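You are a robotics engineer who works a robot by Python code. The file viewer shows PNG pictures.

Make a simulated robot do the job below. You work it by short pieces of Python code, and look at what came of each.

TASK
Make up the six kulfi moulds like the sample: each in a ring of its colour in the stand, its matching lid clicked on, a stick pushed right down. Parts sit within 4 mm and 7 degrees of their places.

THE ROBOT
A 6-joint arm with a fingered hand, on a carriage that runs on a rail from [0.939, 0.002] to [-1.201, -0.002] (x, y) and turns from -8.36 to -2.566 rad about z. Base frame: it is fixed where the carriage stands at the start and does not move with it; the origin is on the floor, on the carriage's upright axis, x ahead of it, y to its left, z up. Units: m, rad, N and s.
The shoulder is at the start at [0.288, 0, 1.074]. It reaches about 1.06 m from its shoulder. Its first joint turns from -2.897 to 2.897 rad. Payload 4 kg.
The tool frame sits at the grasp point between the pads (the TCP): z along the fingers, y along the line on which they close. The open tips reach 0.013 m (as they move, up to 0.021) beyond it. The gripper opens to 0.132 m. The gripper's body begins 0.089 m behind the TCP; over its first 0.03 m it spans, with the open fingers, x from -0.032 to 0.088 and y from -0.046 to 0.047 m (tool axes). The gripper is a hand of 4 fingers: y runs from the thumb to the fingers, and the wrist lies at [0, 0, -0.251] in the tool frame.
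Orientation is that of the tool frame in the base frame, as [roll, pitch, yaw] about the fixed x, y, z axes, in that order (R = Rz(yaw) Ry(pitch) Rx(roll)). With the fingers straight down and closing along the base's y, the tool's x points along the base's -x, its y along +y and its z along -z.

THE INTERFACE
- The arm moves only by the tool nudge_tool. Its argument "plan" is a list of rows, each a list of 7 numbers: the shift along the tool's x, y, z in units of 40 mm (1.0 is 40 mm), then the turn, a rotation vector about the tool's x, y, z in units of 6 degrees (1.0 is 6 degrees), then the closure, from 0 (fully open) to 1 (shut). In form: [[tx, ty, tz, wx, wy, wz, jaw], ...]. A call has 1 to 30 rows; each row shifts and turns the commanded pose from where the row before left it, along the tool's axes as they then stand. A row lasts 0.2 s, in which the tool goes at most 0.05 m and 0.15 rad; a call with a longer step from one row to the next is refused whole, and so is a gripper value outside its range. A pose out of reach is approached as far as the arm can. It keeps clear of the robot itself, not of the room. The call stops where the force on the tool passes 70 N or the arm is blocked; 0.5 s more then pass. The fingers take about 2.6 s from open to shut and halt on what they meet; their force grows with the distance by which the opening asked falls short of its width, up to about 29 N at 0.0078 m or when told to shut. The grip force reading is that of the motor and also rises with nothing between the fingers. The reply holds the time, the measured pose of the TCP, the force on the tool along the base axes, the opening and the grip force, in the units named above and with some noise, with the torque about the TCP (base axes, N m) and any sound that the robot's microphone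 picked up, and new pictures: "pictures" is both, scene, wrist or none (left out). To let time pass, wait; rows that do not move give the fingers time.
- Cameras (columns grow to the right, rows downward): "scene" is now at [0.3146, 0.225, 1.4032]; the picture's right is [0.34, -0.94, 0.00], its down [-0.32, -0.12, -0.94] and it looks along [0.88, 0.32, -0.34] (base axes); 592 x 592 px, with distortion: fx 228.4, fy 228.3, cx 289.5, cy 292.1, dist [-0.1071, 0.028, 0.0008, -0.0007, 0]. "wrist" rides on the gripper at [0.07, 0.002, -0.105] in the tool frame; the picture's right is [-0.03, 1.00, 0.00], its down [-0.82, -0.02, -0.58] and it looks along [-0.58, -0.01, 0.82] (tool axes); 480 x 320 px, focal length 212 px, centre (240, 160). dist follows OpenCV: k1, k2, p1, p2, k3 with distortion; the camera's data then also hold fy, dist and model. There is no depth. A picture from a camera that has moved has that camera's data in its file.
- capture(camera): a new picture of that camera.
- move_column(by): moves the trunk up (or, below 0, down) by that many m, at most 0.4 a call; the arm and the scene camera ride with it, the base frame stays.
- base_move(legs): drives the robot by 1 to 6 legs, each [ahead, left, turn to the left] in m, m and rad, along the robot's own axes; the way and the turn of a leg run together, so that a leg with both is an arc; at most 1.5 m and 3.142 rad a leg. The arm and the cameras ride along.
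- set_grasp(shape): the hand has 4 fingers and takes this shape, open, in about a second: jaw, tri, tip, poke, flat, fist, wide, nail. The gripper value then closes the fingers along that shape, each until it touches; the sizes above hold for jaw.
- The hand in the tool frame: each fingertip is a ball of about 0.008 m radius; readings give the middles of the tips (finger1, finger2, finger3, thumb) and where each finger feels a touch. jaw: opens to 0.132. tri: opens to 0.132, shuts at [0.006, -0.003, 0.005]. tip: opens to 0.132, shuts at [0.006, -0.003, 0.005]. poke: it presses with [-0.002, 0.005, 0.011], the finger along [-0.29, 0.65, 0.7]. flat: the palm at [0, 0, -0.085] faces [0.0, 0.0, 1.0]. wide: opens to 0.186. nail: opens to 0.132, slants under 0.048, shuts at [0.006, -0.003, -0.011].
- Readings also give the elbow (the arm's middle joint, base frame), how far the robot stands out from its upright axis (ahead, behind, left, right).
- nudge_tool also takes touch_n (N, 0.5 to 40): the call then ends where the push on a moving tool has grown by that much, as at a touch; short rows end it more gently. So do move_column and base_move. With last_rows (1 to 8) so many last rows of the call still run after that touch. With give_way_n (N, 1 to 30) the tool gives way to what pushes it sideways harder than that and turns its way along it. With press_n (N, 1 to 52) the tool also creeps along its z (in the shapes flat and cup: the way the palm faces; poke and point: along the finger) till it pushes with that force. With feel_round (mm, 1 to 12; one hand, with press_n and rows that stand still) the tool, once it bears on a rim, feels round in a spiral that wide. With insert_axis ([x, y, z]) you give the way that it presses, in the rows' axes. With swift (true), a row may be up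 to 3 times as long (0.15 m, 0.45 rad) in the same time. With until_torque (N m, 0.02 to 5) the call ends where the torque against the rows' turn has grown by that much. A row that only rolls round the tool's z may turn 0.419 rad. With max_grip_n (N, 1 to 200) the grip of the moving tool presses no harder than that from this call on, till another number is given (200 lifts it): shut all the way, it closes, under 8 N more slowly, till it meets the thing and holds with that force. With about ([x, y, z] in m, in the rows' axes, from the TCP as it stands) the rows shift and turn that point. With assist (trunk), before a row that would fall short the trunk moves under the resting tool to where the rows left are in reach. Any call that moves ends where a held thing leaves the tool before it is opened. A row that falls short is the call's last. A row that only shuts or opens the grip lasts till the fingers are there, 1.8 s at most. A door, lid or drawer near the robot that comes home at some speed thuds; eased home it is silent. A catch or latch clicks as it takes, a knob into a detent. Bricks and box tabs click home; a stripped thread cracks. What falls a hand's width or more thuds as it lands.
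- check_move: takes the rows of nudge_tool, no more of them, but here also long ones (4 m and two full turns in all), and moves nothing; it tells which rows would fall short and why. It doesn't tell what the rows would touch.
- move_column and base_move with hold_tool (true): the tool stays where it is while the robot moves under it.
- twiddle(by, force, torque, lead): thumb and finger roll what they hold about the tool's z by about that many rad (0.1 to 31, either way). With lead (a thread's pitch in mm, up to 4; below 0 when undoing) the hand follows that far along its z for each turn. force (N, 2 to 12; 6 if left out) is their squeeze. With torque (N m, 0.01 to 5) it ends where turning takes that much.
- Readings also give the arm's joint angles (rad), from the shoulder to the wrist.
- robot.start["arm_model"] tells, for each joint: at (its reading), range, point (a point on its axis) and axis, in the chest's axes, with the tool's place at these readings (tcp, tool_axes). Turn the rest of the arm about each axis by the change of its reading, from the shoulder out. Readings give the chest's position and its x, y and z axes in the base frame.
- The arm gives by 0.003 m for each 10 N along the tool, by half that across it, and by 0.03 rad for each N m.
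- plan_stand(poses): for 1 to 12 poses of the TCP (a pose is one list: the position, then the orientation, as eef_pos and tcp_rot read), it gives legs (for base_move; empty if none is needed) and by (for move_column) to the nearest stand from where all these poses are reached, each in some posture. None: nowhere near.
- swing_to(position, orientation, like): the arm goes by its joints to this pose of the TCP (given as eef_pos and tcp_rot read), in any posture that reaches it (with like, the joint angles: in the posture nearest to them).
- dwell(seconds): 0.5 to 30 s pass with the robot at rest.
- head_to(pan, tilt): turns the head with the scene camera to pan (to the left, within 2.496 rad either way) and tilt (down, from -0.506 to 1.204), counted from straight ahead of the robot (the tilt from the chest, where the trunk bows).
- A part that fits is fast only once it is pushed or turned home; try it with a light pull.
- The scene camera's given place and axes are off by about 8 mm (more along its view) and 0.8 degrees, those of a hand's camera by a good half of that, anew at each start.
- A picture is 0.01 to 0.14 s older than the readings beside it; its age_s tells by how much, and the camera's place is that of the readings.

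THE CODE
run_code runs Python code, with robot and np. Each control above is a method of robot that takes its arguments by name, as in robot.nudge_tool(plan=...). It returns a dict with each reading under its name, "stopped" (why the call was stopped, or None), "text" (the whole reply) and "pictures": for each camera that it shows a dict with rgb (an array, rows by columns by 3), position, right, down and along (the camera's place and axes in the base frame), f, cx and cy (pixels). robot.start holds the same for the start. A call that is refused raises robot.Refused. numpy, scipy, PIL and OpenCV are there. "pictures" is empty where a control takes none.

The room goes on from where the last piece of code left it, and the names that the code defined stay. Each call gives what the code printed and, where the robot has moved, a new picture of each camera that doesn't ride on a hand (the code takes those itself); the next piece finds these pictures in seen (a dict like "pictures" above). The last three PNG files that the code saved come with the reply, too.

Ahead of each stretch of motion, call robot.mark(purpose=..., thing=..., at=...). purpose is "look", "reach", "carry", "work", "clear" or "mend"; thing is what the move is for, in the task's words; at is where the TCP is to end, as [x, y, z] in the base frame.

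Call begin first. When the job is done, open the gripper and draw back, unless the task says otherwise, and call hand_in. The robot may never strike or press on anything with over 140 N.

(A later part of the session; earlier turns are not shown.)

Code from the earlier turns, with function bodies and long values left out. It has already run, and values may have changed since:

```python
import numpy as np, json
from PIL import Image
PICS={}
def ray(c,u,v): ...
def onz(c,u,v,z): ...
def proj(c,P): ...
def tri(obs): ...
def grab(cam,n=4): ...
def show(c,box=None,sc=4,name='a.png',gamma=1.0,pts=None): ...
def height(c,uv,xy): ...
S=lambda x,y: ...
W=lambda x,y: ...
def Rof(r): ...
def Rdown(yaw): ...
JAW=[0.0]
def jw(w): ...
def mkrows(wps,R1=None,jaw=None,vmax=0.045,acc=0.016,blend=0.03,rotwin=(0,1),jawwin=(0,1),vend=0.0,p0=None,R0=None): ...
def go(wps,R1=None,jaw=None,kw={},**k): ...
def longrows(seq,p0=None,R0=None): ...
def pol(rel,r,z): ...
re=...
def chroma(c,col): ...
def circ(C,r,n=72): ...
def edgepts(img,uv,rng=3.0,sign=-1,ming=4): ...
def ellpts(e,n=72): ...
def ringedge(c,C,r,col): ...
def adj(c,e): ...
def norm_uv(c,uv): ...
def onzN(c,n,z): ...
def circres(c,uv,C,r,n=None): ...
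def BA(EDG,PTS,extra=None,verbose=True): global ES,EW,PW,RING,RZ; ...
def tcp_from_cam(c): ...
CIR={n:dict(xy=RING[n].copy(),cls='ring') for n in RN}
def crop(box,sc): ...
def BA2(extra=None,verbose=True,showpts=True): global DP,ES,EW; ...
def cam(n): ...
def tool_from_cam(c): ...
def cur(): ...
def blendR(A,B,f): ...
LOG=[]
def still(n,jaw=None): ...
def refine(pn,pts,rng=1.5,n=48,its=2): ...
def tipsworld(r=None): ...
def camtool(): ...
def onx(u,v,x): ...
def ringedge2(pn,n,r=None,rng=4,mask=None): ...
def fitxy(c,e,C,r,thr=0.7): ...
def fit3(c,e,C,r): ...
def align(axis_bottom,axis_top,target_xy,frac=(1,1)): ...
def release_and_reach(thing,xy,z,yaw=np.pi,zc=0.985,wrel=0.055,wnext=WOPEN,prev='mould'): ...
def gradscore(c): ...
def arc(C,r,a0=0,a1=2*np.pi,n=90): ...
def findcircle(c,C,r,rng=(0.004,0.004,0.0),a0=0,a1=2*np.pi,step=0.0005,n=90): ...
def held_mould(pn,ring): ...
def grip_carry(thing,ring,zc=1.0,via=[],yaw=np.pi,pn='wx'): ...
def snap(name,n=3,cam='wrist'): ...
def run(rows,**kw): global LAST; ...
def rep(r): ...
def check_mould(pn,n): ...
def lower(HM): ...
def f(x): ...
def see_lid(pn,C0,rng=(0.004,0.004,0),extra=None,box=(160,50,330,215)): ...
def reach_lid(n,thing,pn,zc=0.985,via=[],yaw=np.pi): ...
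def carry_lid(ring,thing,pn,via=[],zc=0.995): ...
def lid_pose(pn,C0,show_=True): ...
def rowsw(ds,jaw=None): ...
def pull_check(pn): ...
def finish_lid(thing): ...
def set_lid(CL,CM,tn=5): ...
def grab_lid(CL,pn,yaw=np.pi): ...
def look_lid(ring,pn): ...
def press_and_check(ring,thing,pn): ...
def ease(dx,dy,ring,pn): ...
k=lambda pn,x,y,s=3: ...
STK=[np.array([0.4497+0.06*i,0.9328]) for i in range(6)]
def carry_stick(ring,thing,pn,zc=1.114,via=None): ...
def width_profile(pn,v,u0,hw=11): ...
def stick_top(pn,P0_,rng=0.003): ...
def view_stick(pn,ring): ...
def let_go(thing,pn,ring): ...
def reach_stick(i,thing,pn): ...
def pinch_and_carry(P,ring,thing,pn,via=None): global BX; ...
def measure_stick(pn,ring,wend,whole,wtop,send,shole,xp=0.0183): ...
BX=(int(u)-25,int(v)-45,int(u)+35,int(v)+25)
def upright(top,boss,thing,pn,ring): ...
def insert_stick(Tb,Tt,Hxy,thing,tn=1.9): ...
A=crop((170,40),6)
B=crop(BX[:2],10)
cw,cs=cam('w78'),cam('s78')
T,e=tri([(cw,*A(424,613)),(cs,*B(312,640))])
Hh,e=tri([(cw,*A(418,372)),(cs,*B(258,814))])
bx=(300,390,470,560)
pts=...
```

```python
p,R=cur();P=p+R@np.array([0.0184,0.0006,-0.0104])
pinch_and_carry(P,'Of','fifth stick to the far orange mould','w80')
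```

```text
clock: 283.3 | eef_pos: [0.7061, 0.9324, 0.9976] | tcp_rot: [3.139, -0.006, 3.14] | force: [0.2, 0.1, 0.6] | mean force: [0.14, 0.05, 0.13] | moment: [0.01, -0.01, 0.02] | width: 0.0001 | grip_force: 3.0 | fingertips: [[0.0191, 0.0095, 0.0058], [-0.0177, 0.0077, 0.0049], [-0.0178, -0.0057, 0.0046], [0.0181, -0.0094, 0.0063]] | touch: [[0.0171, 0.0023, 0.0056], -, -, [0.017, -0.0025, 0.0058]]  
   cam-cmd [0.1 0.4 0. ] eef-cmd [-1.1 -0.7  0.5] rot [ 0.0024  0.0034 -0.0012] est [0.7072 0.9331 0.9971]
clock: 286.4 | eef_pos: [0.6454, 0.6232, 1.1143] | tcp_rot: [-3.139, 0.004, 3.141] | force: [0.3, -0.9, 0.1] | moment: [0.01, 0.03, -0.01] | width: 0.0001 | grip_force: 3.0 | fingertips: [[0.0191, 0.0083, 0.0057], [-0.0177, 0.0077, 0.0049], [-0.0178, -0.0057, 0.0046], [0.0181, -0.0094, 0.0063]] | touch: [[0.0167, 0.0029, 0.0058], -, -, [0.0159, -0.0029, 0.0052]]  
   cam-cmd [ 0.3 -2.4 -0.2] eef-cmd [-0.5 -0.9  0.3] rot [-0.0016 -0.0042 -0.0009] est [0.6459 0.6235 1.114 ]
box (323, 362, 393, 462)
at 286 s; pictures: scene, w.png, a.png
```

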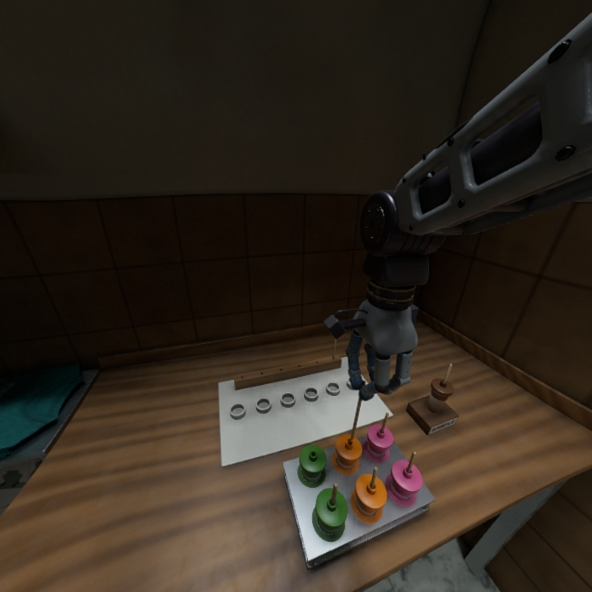

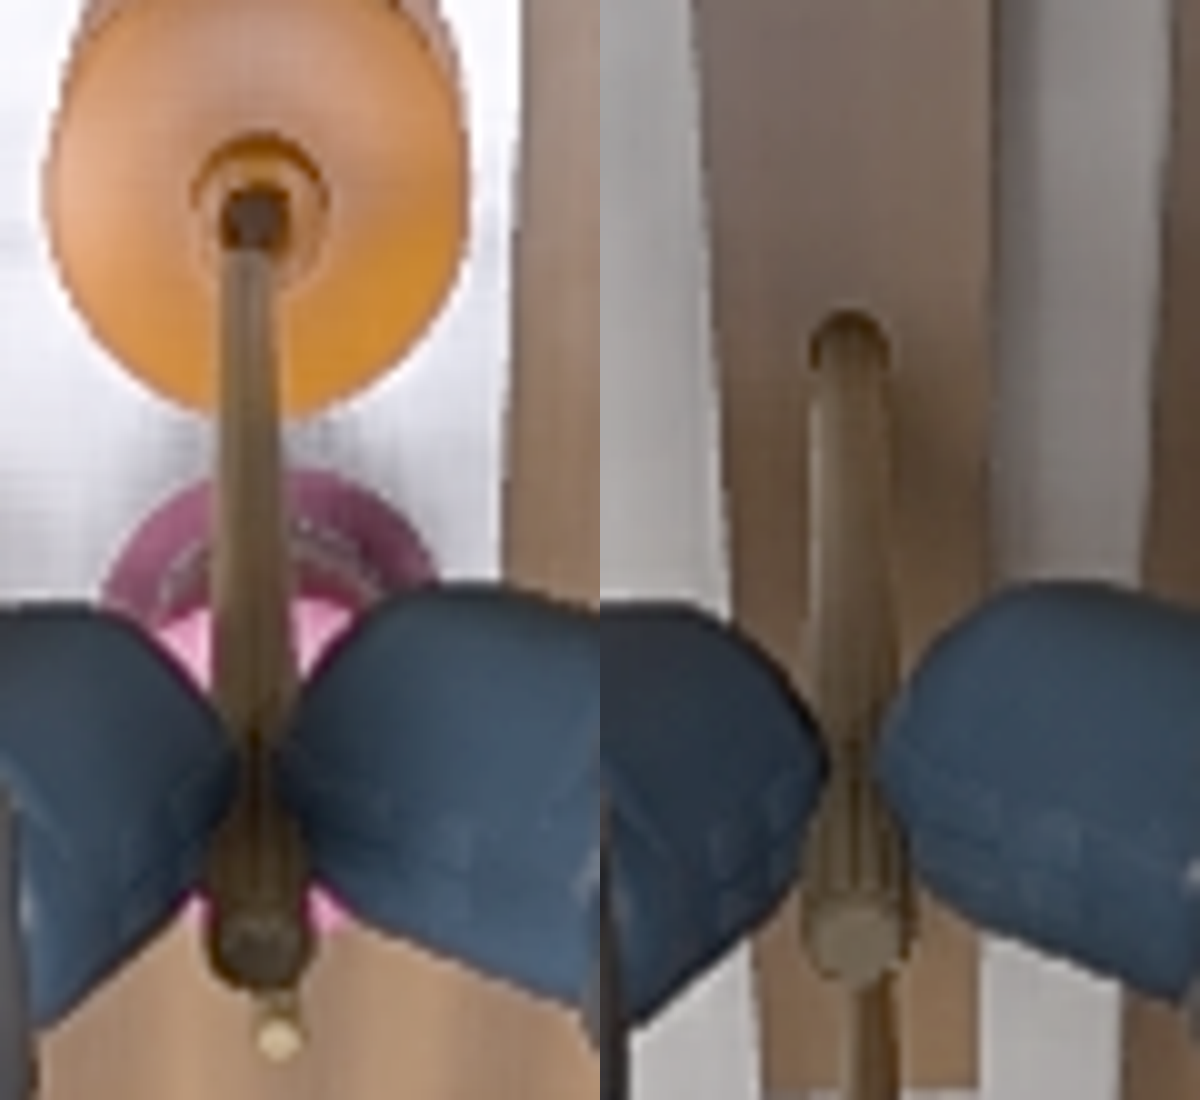

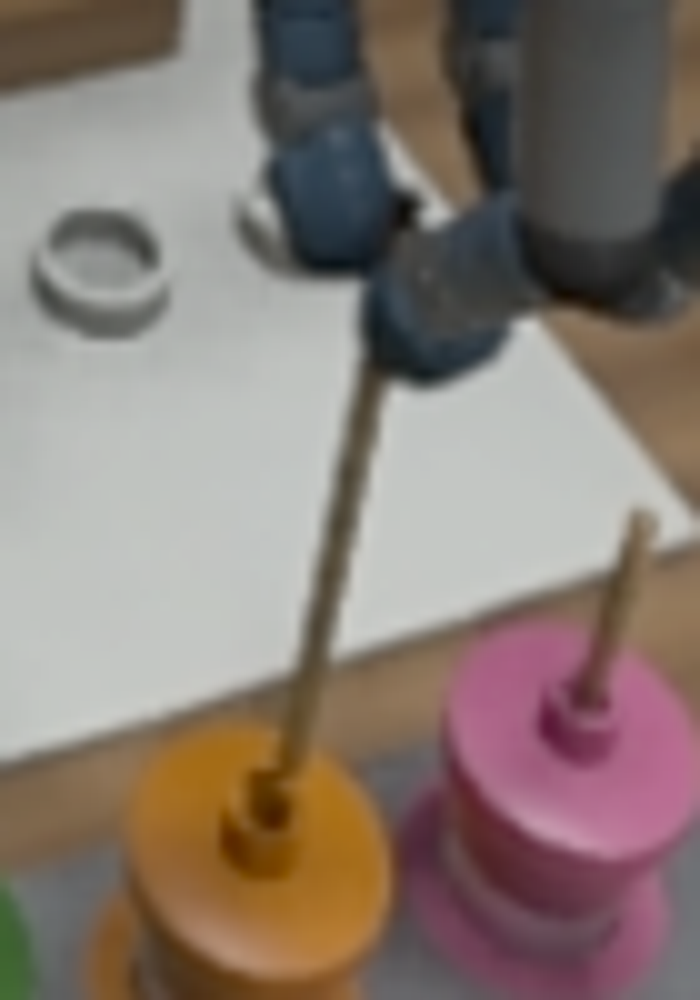

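```python
Tb,Tt,H=measure_stick('w80','Of',(247,272),(256,219),(262,940),(288,770),(267,808),0.0171)
print(Tb,Tt,H)
```

```text
hole tri [0.6274 0.624  0.96  ] [array([-0.2,  0.6]), array([-0.3, -0. ])]
hole [0.6269 0.6243 0.9598] lid [0.6269 0.6247 0.9465] 10.6
end tri [0.6299 0.6231 0.9725] [array([-0.1,  0.2]), array([-0.1,  0. ])] in tool [ 0.0162 -0.0004  0.1415]
top [0.6288 0.6235 1.1235] [ 0.0171 -0.     -0.0095] end by length [0.6293 0.6232 0.9745] lean [-0.1922  0.1317]
[0.6293 0.6232 0.9745] [0.6288 0.6235 1.1235] [0.6269 0.6244]
at 286 s; pictures: none, as the robot has not moved
```

```python
z=insert_stick(Tb+[0.0002,0,0],Tt,H+[0.0002,0],'fifth stick into the far orange mould')
view_stick('w81','Of');snap('s81',3,'scene');show(PICS['s81'],BX,10,'a.png',0.7)
```

```text
clock: 293.0 | eef_pos: [0.6421, 0.6241, 1.0043] | tcp_rot: [-3.14, -0.004, 3.141] | force: [0.1, 0.0, 0.5] | moment: [0.0, -0.03, 0.0] | width: 0.0001 | grip_force: 2.7 | fingertips: [[0.0176, 0.0043, 0.0043], [-0.0177, 0.0077, 0.0049], [-0.0178, -0.0057, 0.0046], [0.0181, -0.006, 0.0054]] | STOPPED: stopped in row 17: the force on the tool changed by as much as was asked
   cam-cmd [-0.2 -0.1  0.3] eef-cmd [-2.  -0.3 -0.3] rot [-0.0019  0.0011  0.0002] est [0.6437 0.6244 1.0046]
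end z 0.8651486503589769 top z 1.014070436940295
lid [0.6285 0.6241 0.9465] 9.1
at 293 s; pictures: scene, w.png, a.png
```

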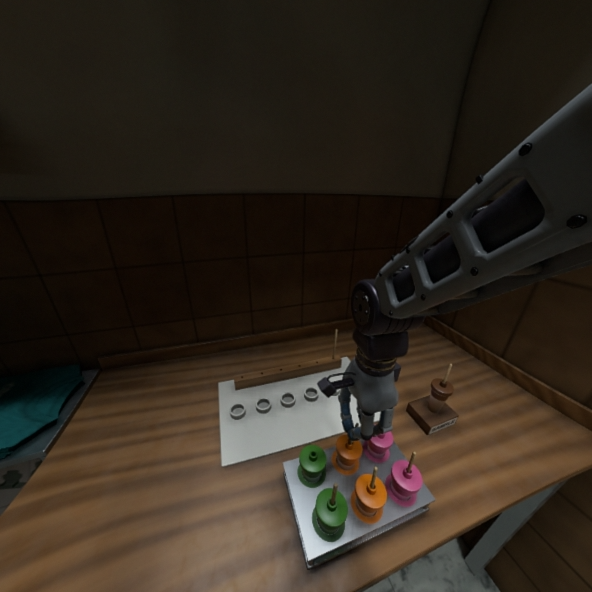

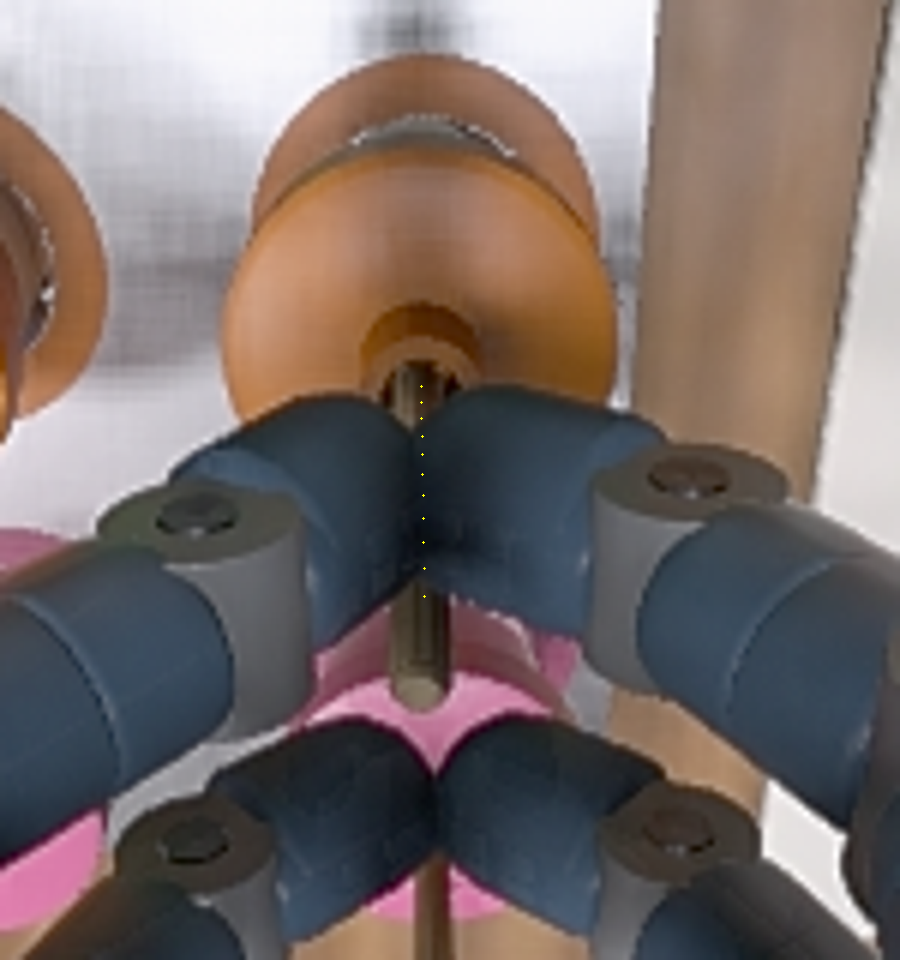

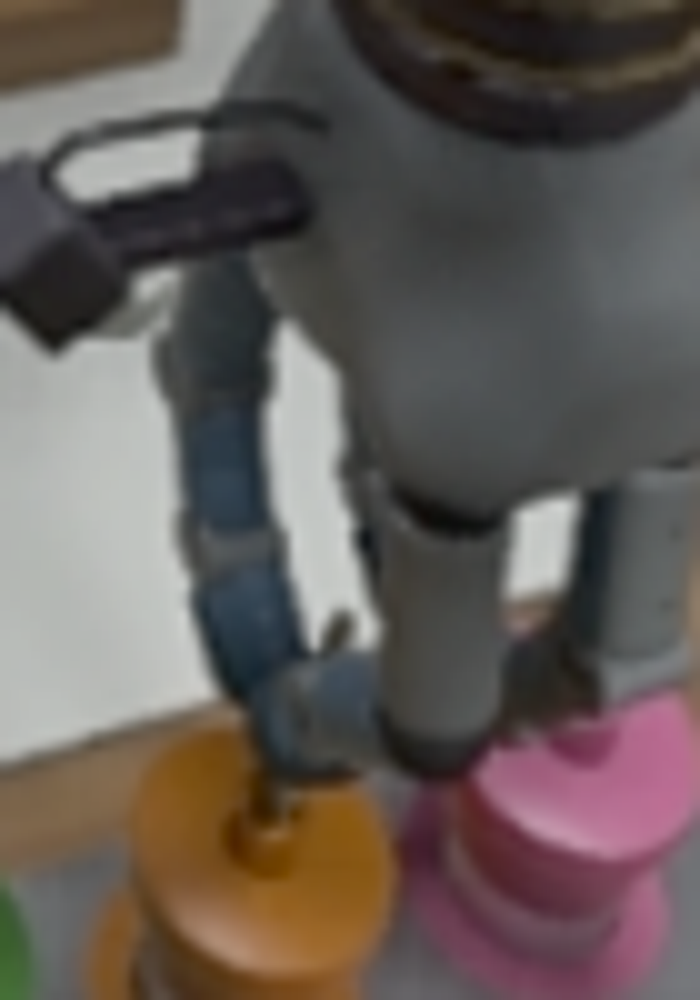

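```python
let_go('fifth stick','w82','Of');snap('s82',4,'scene');show(PICS['s82'],BX,10,'a.png',0.7)
```

```text
clock: 294.0 | eef_pos: [0.6422, 0.6241, 1.0043] | tcp_rot: [-3.14, -0.004, 3.141] | force: [-0.1, -0.3, 0.1] | mean force: [-0.21, 0.09, 0.19] | moment: [0.01, 0.01, -0.03] | width: 0.0203 | grip_force: 0.1 | fingertips: [[0.0179, 0.0188, 0.0056], [-0.0178, 0.0194, 0.0066], [-0.0173, -0.0189, 0.0049], [0.0183, -0.0188, 0.0043]]  
   cam-cmd [ 0.2 -0.   0.3] eef-cmd [-1.5 -0.3 -0.3] rot [-0.0012  0.0007  0.0001] est [0.6437 0.6243 1.0046]
lid [0.6278 0.6241 0.9465] 9.2
at 294 s; pictures: scene, w.png, b.png, a.png
```

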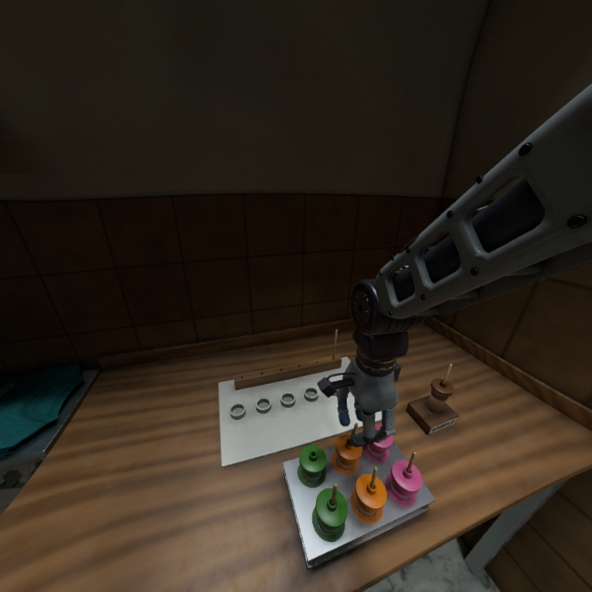

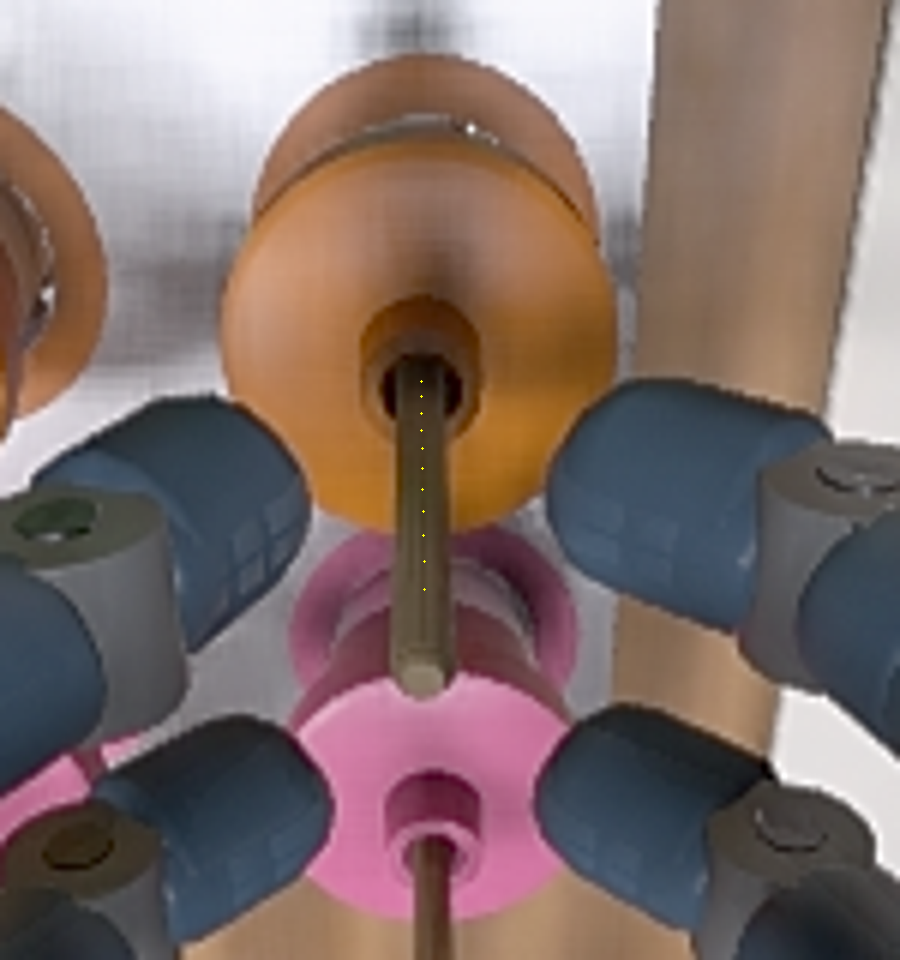

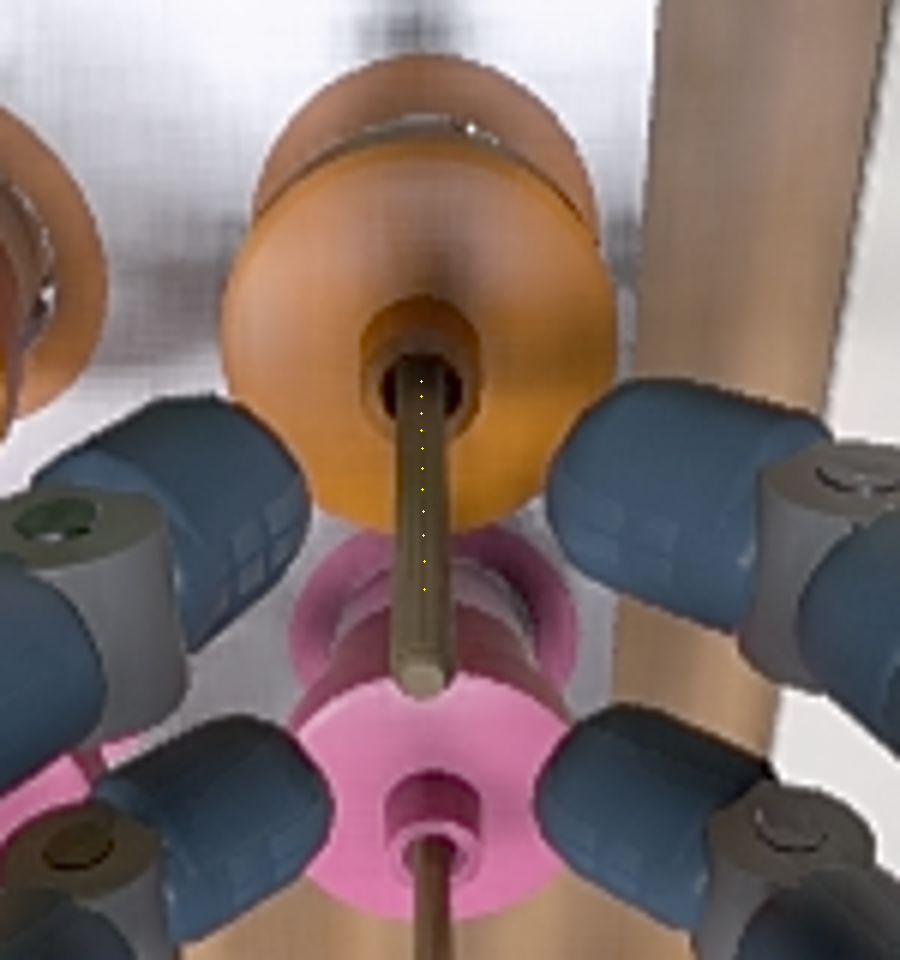

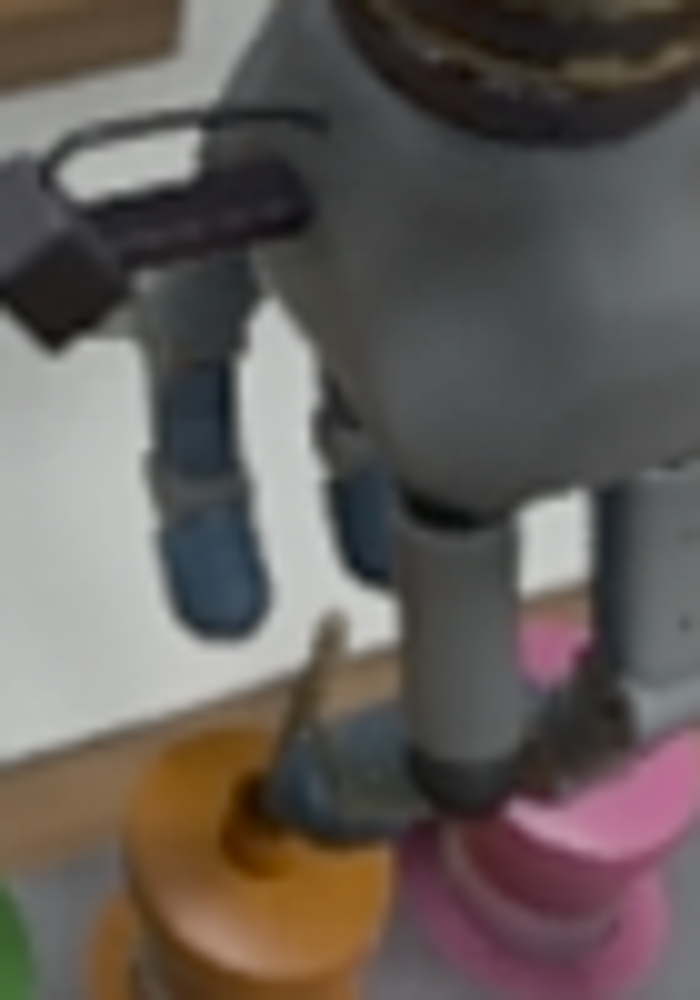

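```python
A=crop((170,40),6);B=crop(BX[:2],10);cw,cs=cam('w82'),cam('s82')
T,e=tri([(cw,*A(421,676)),(cs,*B(335,620))]);print('top',T,e)
Hh=onz(cw,*A(421,387),0.9598);print('boss',Hh,'diff',T-Hh, np.degrees((T-Hh)[:2]/(T-Hh)[2]))
for z in (1.012,1.013,1.014):print(onz(cw,*A(421,676),z))
print(cur())
# the same for the fourth, for comparison
cw=cam('w78');print(onz(cw,*A(418,372),0.9598),onz(cw,*A(424,613),1.013))
```

```text
top [0.6335 0.6236 1.016 ] [array([-0.1, -0.3]), array([ 0.1, -0.1])]
boss [0.6282 0.6241 0.9598] diff [ 0.0053 -0.0005  0.0562] [ 5.4286 -0.5263]
[0.6363 0.6236 1.012 ]
[0.6356 0.6236 1.013 ]
[0.635  0.6236 1.014 ]
(array([0.6437, 0.6243, 1.0046]), array([[-1.    ,  0.0003, -0.0037],
       [ 0.0003,  1.    ,  0.0009],
       [ 0.0037,  0.0009, -1.    ]]))
[0.7015 0.6244 0.9598] [0.7037 0.6244 1.013 ]
at 294 s; pictures: none, as the robot has not moved
```

```python
for i,l in enumerate(LOG[-32:]):
    t=l[6];m=re.search(r'touch[^\n]*',t)
    print(len(LOG)-32+i,np.round(l[0],4),(m.group(0)[:150] if m else ''))
print([k for k in PICS if k.startswith('w')][-30:])
```

```text
89 [0.4683 0.9326 0.997 ] 
90 [0.4685 0.9325 0.9964] touch: [[0.0177, 0.0037, 0.0049], -, -, [0.0182, -0.0013, 0.0056]]
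91 [0.7215 0.544  1.114 ] touch: [[0.0189, 0.0043, 0.0047], -, -, [0.0179, -0.0006, 0.0051]]
92 [0.7213 0.5427 1.0022] 
93 [0.7206 0.5426 1.0022] 
94 [0.7269 0.544  1.    ] 
95 [0.727  0.5443 1.    ] touch: [[0.0184, 0.0017, 0.0048], -, -, [0.0185, -0.0032, 0.0053]]
96 [0.7199 0.5461 1.0026] touch: [[0.0191, 0.0024, 0.0047], -, -, [0.0192, -0.0032, 0.0056]]
97 [0.7197 0.5459 1.0026] 
98 [0.5285 0.9325 0.997 ] 
99 [0.529  0.9325 0.9969] touch: [[0.0192, 0.0018, 0.0055], -, -, [0.0189, -0.0037, 0.005]]
100 [0.646 0.544 1.114] touch: [[0.0194, 0.0018, 0.0054], -, -, [0.0195, -0.0036, 0.0058]]
101 [0.6468 0.5462 1.0038] touch: [[0.0214, 0.0017, 0.0049], -, -, [0.0203, -0.0035, 0.0046]]
102 [0.6462 0.5461 1.0038] 
103 [0.5873 0.9331 0.997 ] 
104 [0.5882 0.933  0.9971] touch: [[0.018, 0.0056, 0.0037], -, -, [0.0181, -0.0012, 0.0055]]
105 [0.571  0.5441 1.114 ] touch: [[0.0184, 0.0049, 0.0058], -, -, [0.0173, -0.0014, 0.0057]]
106 [0.5714 0.5414 1.0027] touch: [[0.016, 0.0064, 0.0056], -, -, [0.0162, 0.0, 0.0037]]
107 [0.5712 0.5415 1.0027] 
108 [0.5749 0.5455 1.0019] touch: [[0.0184, 0.003, 0.0035], -, -, [0.0193, -0.0031, 0.006]]
109 [0.5716 0.5448 1.0022] touch: [[0.0181, 0.0036, 0.0061], -, -, [0.0185, -0.0032, 0.0062]]
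110 [0.5719 0.5445 1.0022] 
111 [0.6473 0.9331 0.997 ] 
112 [0.6471 0.933  0.997 ] touch: [[0.0174, 0.0021, 0.0055], -, -, [0.0165, -0.0027, 0.005]]
113 [0.7213 0.624  1.114 ] touch: [[0.0177, 0.0021, 0.005], -, -, [0.0171, -0.0031, 0.0046]]
114 [0.7183 0.6246 1.0041] touch: [[0.0169, 0.0026, 0.0048], -, -, [0.0163, -0.0031, 0.0047]]
115 [0.7187 0.6247 1.0041] 
116 [0.7073 0.9331 0.997 ] 
117 [0.7072 0.9331 0.9971] touch: [[0.0171, 0.0023, 0.0056], -, -, [0.017, -0.0025, 0.0058]]
118 [0.6459 0.6241 1.114 ] touch: [[0.0167, 0.0029, 0.0058], -, -, [0.0159, -0.0029, 0.0052]]
119 [0.6441 0.6244 1.0046] 
120 [0.6437 0.6244 1.0046] 
['w57', 'w58', 'w59', 'w60', 'w61', 'w62', 'w63', 'w64', 'w65', 'w66', 'w67g', 'w67', 'w68', 'w69', 'w70', 'w71g', 'w71', 'w72', 'w73', 'w74', 'w75', 'w76g', 'w76', 'w77', 'w78', 'w79', 'w80g', 'w80', 'w81', 'w82']
at 294 s; pictures: none, as the robot has not moved
```

```python
upright([0.6352,0.6236,1.014],[0.6279,0.6242,0.9598],'fifth stick upright in the far orange mould','w83','Of')
snap('s83',4,'scene');show(PICS['s83'],BX,10,'a.png',0.7)
```

```text
clock: 296.3 | eef_pos: [0.6506, 0.6252, 1.0025] | tcp_rot: [3.13, -0.107, 3.139] | force: [0.7, 0.4, 0.2] | moment: [0.03, -0.01, -0.01] | width: 0.0 | grip_force: 3.5 | fingertips: [[0.018, 0.0105, 0.0064], [-0.0178, 0.0056, 0.0044], [-0.0177, -0.0072, 0.0051], [0.0181, -0.0084, 0.0055]] | touch: [[0.0186, 0.0038, 0.0058], -, -, [0.0182, -0.002, 0.006]]  
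   cam-cmd [-1.  -0.4  0.2] eef-cmd [-1.6  1.9  1.5] rot [ 0.0032 -0.0009 -0.0031] est [0.6517 0.6236 1.0013]
[[0.0186, 0.0038, 0.0058], None, None, [0.0182, -0.002, 0.006]]
clock: 298.7 | eef_pos: [0.6459, 0.6226, 1.0023] | tcp_rot: [3.14, 0.0, 3.14] | force: [-1.6, -1.0, 1.1] | moment: [0.01, 0.02, 0.04] | width: 0.0 | grip_force: 3.6 | fingertips: [[0.018, 0.0105, 0.0064], [-0.0178, 0.0056, 0.0044], [-0.0177, -0.0072, 0.0051], [0.0179, -0.0074, 0.0066]] | touch: [[0.0182, 0.0035, 0.0054], -, -, [0.0187, -0.0024, 0.0063]] | STOPPED: stopped in row 10: the force on the tool changed by as much as was asked
   cam-cmd [ 0.6 -0.8 -0.3] eef-cmd [-0.4 -0.7  0.3] rot [ 0.0005  0.0003 -0.0006] est [0.6463 0.623  1.002 ]
pinch z 0.9983156316052278 0.9970467193448237
clock: 300.2 | eef_pos: [0.6459, 0.6226, 1.0019] | tcp_rot: [3.14, 0.002, 3.14] | force: [-0.1, 0.4, 0.9] | mean force: [0.17, 0.08, 0.51] | moment: [0.0, 0.01, -0.04] | width: 0.0219 | grip_force: 0.1 | fingertips: [[0.0184, 0.0199, 0.0057], [-0.0182, 0.0182, 0.0051], [-0.0174, -0.0188, 0.0052], [0.0182, -0.0185, 0.0053]]  
   cam-cmd [ 0.7 -0.4 -0.7] eef-cmd [-0.4 -0.4 -0.1] rot [ 0.0003 -0.0012 -0.0004] est [0.6463 0.623  1.002 ]
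lid [0.6286 0.6239 0.9465] 8.9
at 300 s; pictures: scene, w.png, b.png, a.png
```

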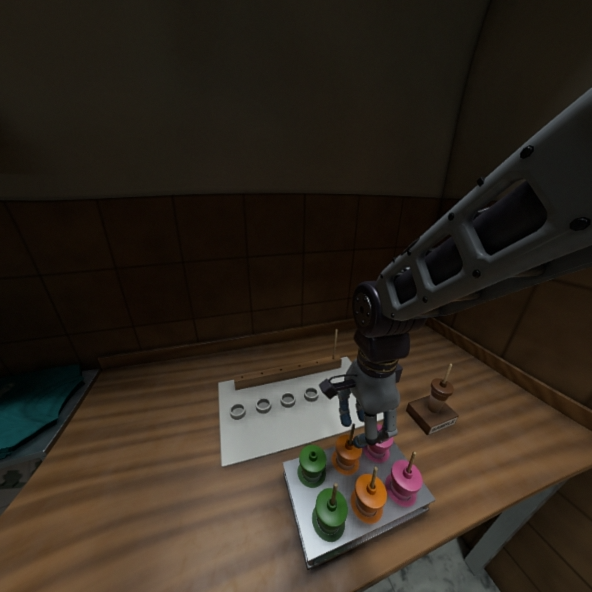

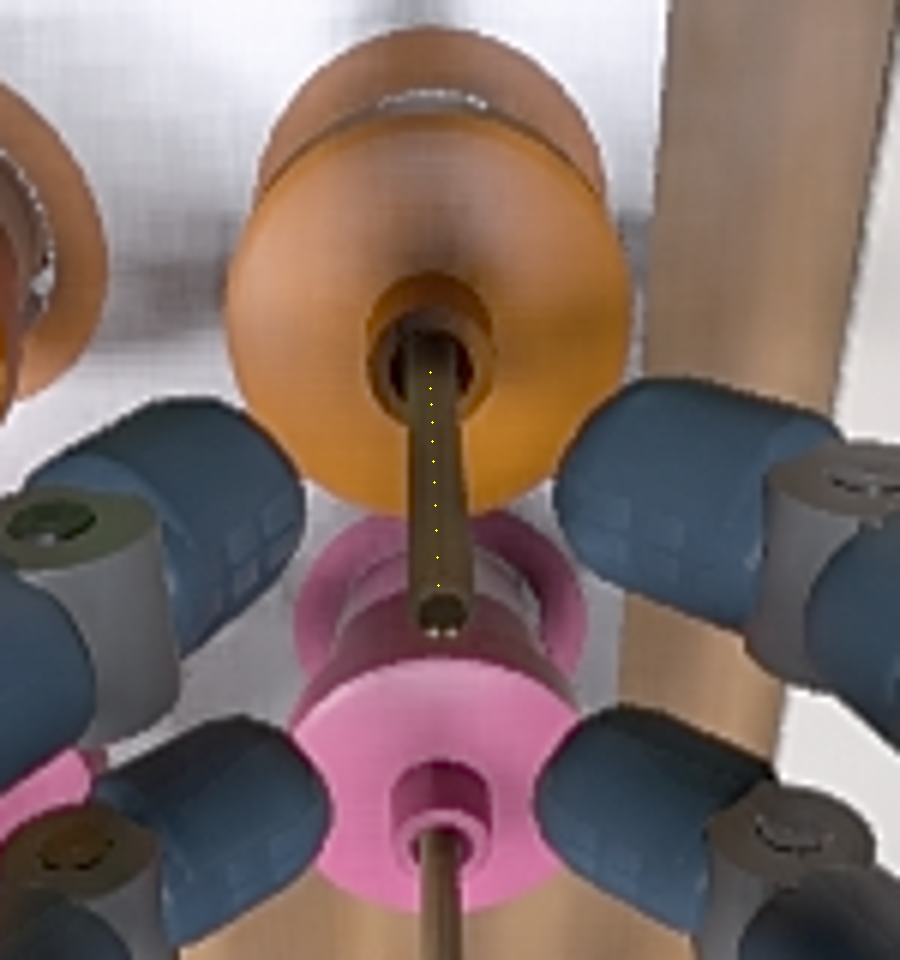

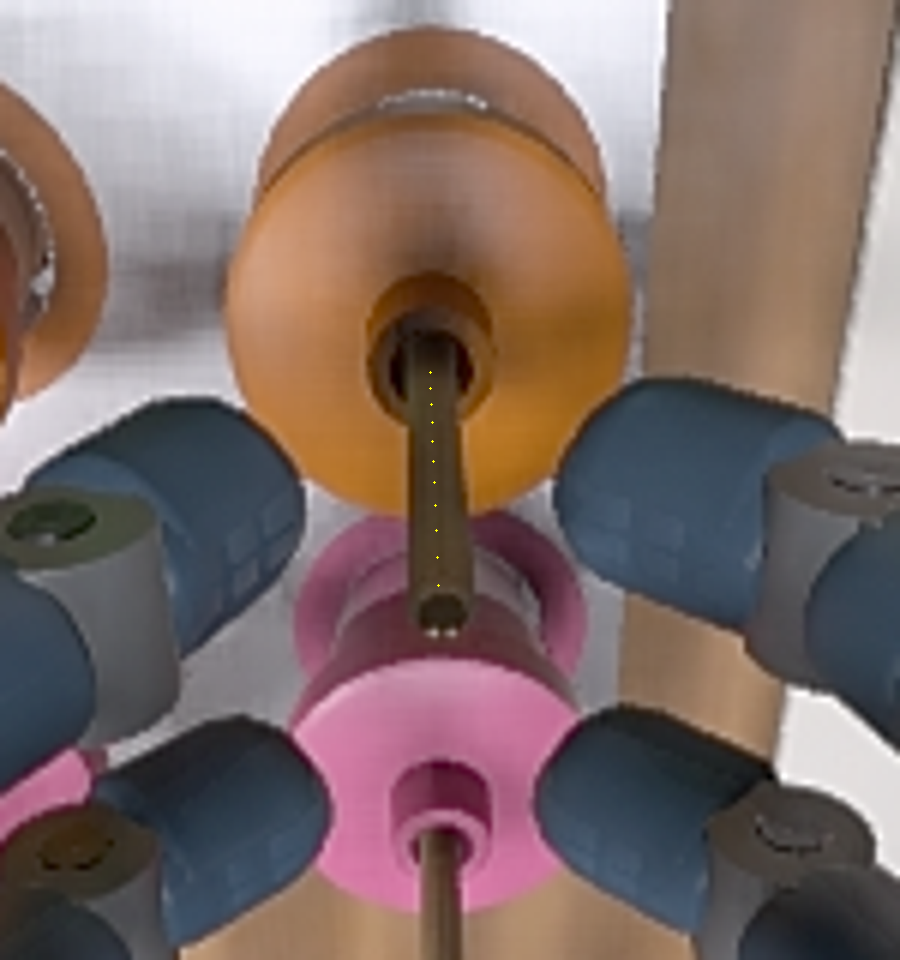

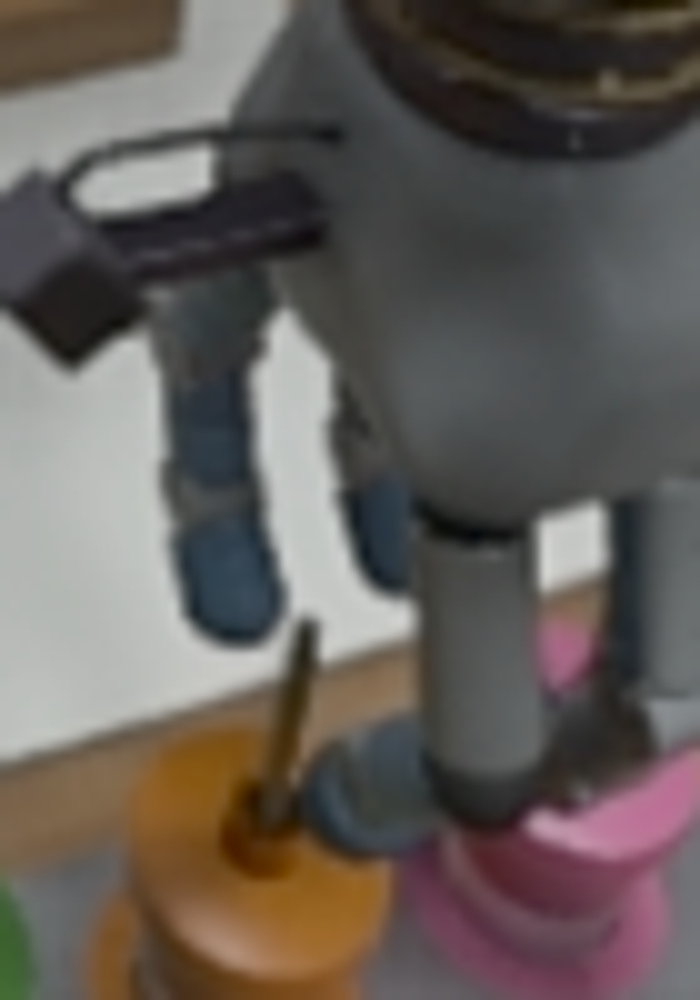

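```python
A=crop((170,40),6);B=crop(BX[:2],10);cw,cs=cam('w83'),cam('s83')
T,e=tri([(cw,*A(441,611)),(cs,*B(307,627))]);print('top',T,e);Hh=onz(cw,*A(431,366),0.9598);print('boss',Hh,'diff',T-Hh)
ims=[]
for k in ['w67g','w71g','w76g','w80g']:
    ims.append(Image.fromarray((255*(PICS[k]['rgb']/255.)**0.65).astype(np.uint8)).crop((225,110,255,155)).resize((300,450),Image.BICUBIC))
im=Image.new('RGB',(1200,450))
for i,x in enumerate(ims):im.paste(x,(300*i,0))
im.save('w.png')
print(STK)
xy=STK[5]+[0.0186,0.0006];p,R=cur()
rows=mkrows([[p[0],p[1],1.044],[*xy,1.042],[*xy,0.997]],Rdown(np.pi),jw(0.022),blend=0.018,acc=0.013,rotwin=(0.15,0.8))
print(robot.check_move(plan=rows)['text'])
rows=mkrows([[*xy,1.065],[0.70,0.80,1.114],[0.571,0.624,1.114]],Rdown(np.pi),blend=[0.025,0.06],acc=0.012,vmax=0.042,p0=np.r_[xy,0.997],R0=Rdown(np.pi));print(len(rows))
```

```text
top [0.6281 0.624  1.0159] [array([-0.1, -0.6]), array([ 0.1, -0.1])]
boss [0.6275 0.624  0.9598] diff [0.0005 0.     0.0561]
[array([0.4497, 0.9328]), array([0.5097, 0.9328]), array([0.5697, 0.9328]), array([0.6297, 0.9328]), array([0.6897, 0.9328]), array([0.7497, 0.9328])]
every row is in reach
fingertips at the last pose, as now bent (base frame): [[0.75, 0.954, 0.992], [0.786, 0.953, 0.993], [0.786, 0.915, 0.993], [0.75, 0.915, 0.993]]
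14
at 300 s; pictures: scene, w.png
```

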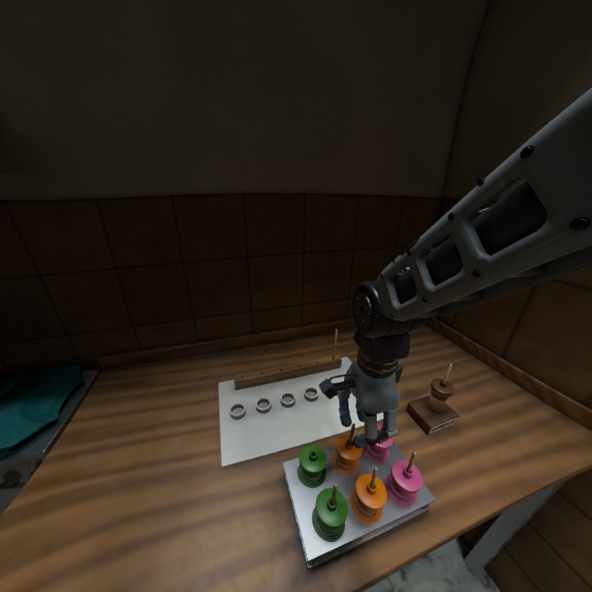

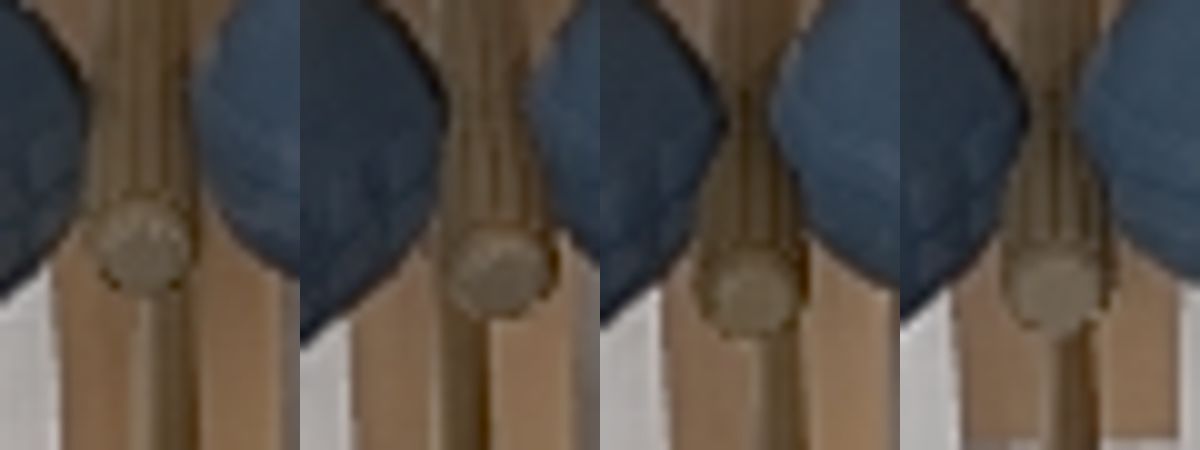

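```python
STK[5]=np.array([0.7497+0.0009,0.9328+0.0003])
P=reach_stick(5,'sixth stick','w84')
```

```text
clock: 303.2 | eef_pos: [0.7667, 0.9334, 0.9973] | tcp_rot: [-3.141, 0.002, 3.14] | force: [-0.3, 0.6, 0.3] | moment: [-0.02, 0.0, 0.01] | width: 0.0223 | grip_force: 0.0 | fingertips: [[0.0184, 0.0199, 0.0057], [-0.0182, 0.0182, 0.0051], [-0.0174, -0.0188, 0.0052], [0.0182, -0.0185, 0.0053]]  
   cam-cmd [-0.2  1.9 -0.4] eef-cmd [-1.5  0.   0.3] rot [ 0.0016 -0.0018 -0.0011] est [0.7679 0.9337 0.997 ]
top [0.7489 0.9327 1.0075] in tool [ 0.019  -0.0011 -0.0105]
at 303 s; pictures: scene, w.png
```

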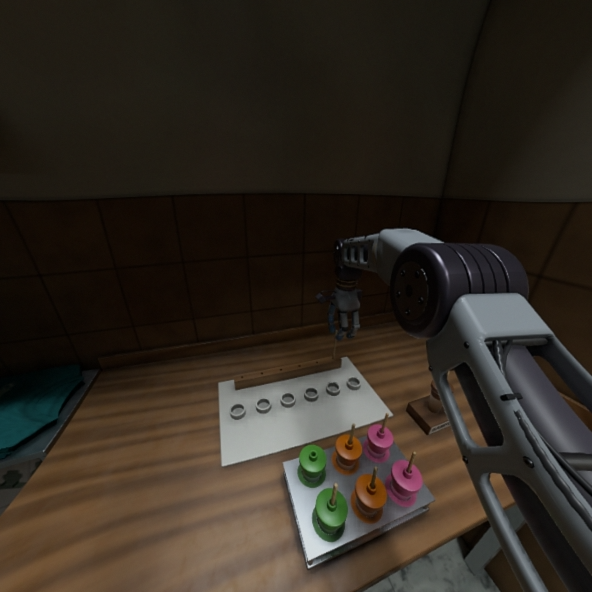

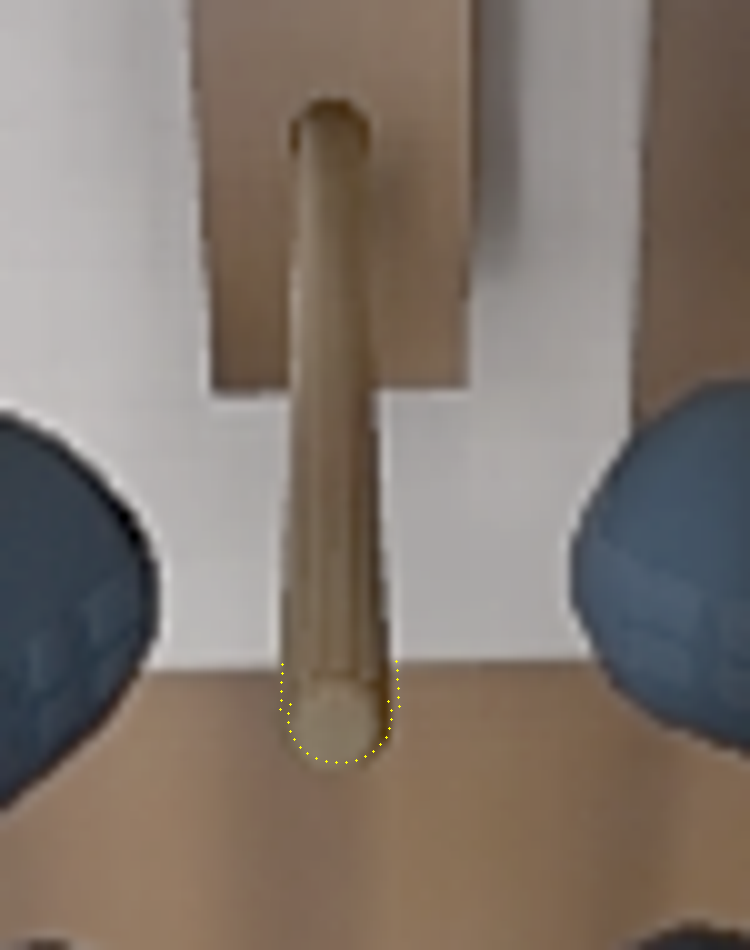

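```python
r=run([[-0.0011/0.04,-0.0011/0.04,0,0,0,0,JAW[0]]]+still(1,1.0),max_grip_n=3);assert 'touch' in r['text']
snap('w85g',3);pn='w85';ring='Gf'
tx=(r['touch'][0][0]+r['touch'][3][0])/2;print('touch x',tx)
if 0.0168<tx<0.0198:
    carry_stick(ring,'sixth stick to the far green mould',pn,via=[0.675,0.80,1.114])
    a=Image.fromarray((255*(PICS[pn+'g']['rgb']/255.)**0.65).astype(np.uint8)).crop((215,45,275,155)).resize((600,1100),Image.BICUBIC)
    b=Image.fromarray((255*(PICS[pn]['rgb']/255.)**0.65).astype(np.uint8)).crop((215,45,275,155)).resize((600,1100),Image.BICUBIC)
    im=Image.new('RGB',(1200,1100));im.paste(b,(0,0));im.paste(a,(600,0));im.save('w.png')
    cs=cam('s85');u,v=proj(cs,[*CIR[ring]['xy'],0.96])[0];BX=(int(u)-25,int(v)-80,int(u)+45,int(v)+20)
    show(PICS['s85'],BX,10,'a.png',0.7);print('box',BX)
else: show(PICS['w85g'],(215,45,275,155),10,'w.png',0.65)
```

```text
clock: 304.7 | eef_pos: [0.768, 0.9333, 0.9982] | tcp_rot: [3.14, 0.002, 3.14] | force: [-0.1, 1.5, -0.7] | moment: [-0.01, 0.0, -0.01] | width: 0.0 | grip_force: 2.6 | fingertips: [[0.0185, 0.0094, 0.0063], [-0.018, 0.0062, 0.0051], [-0.0179, -0.0071, 0.0051], [0.018, -0.0093, 0.0061]] | touch: [[0.0174, 0.0034, 0.0064], -, -, [0.018, -0.003, 0.0056]]  
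   cam-cmd [ 0.1  1.5 -0.5] eef-cmd [-1.   0.7  1.2] rot [ 0.0015 -0.0015 -0.0009] est [0.7688 0.933  0.9971]
touch x 0.0177
clock: 307.9 | eef_pos: [0.5709, 0.6235, 1.1133] | tcp_rot: [3.14, 0.002, 3.14] | force: [-0.4, -0.2, 0.0] | moment: [-0.02, 0.0, -0.01] | width: 0.0 | grip_force: 2.8 | fingertips: [[0.0185, 0.0094, 0.0063], [-0.018, 0.0062, 0.0051], [-0.0179, -0.0059, 0.0049], [0.018, -0.0093, 0.0061]] | touch: [[0.0185, 0.0029, 0.0063], -, -, [0.0181, -0.0031, 0.006]]  
   cam-cmd [ 1.6 -0.2 -0.2] eef-cmd [-0.1 -0.7 -0.7] rot [ 0.0029 -0.0017 -0.0016] est [0.5712 0.6241 1.1138]
box (287, 373, 357, 473)
at 308 s; pictures: scene, w.png, a.png
```

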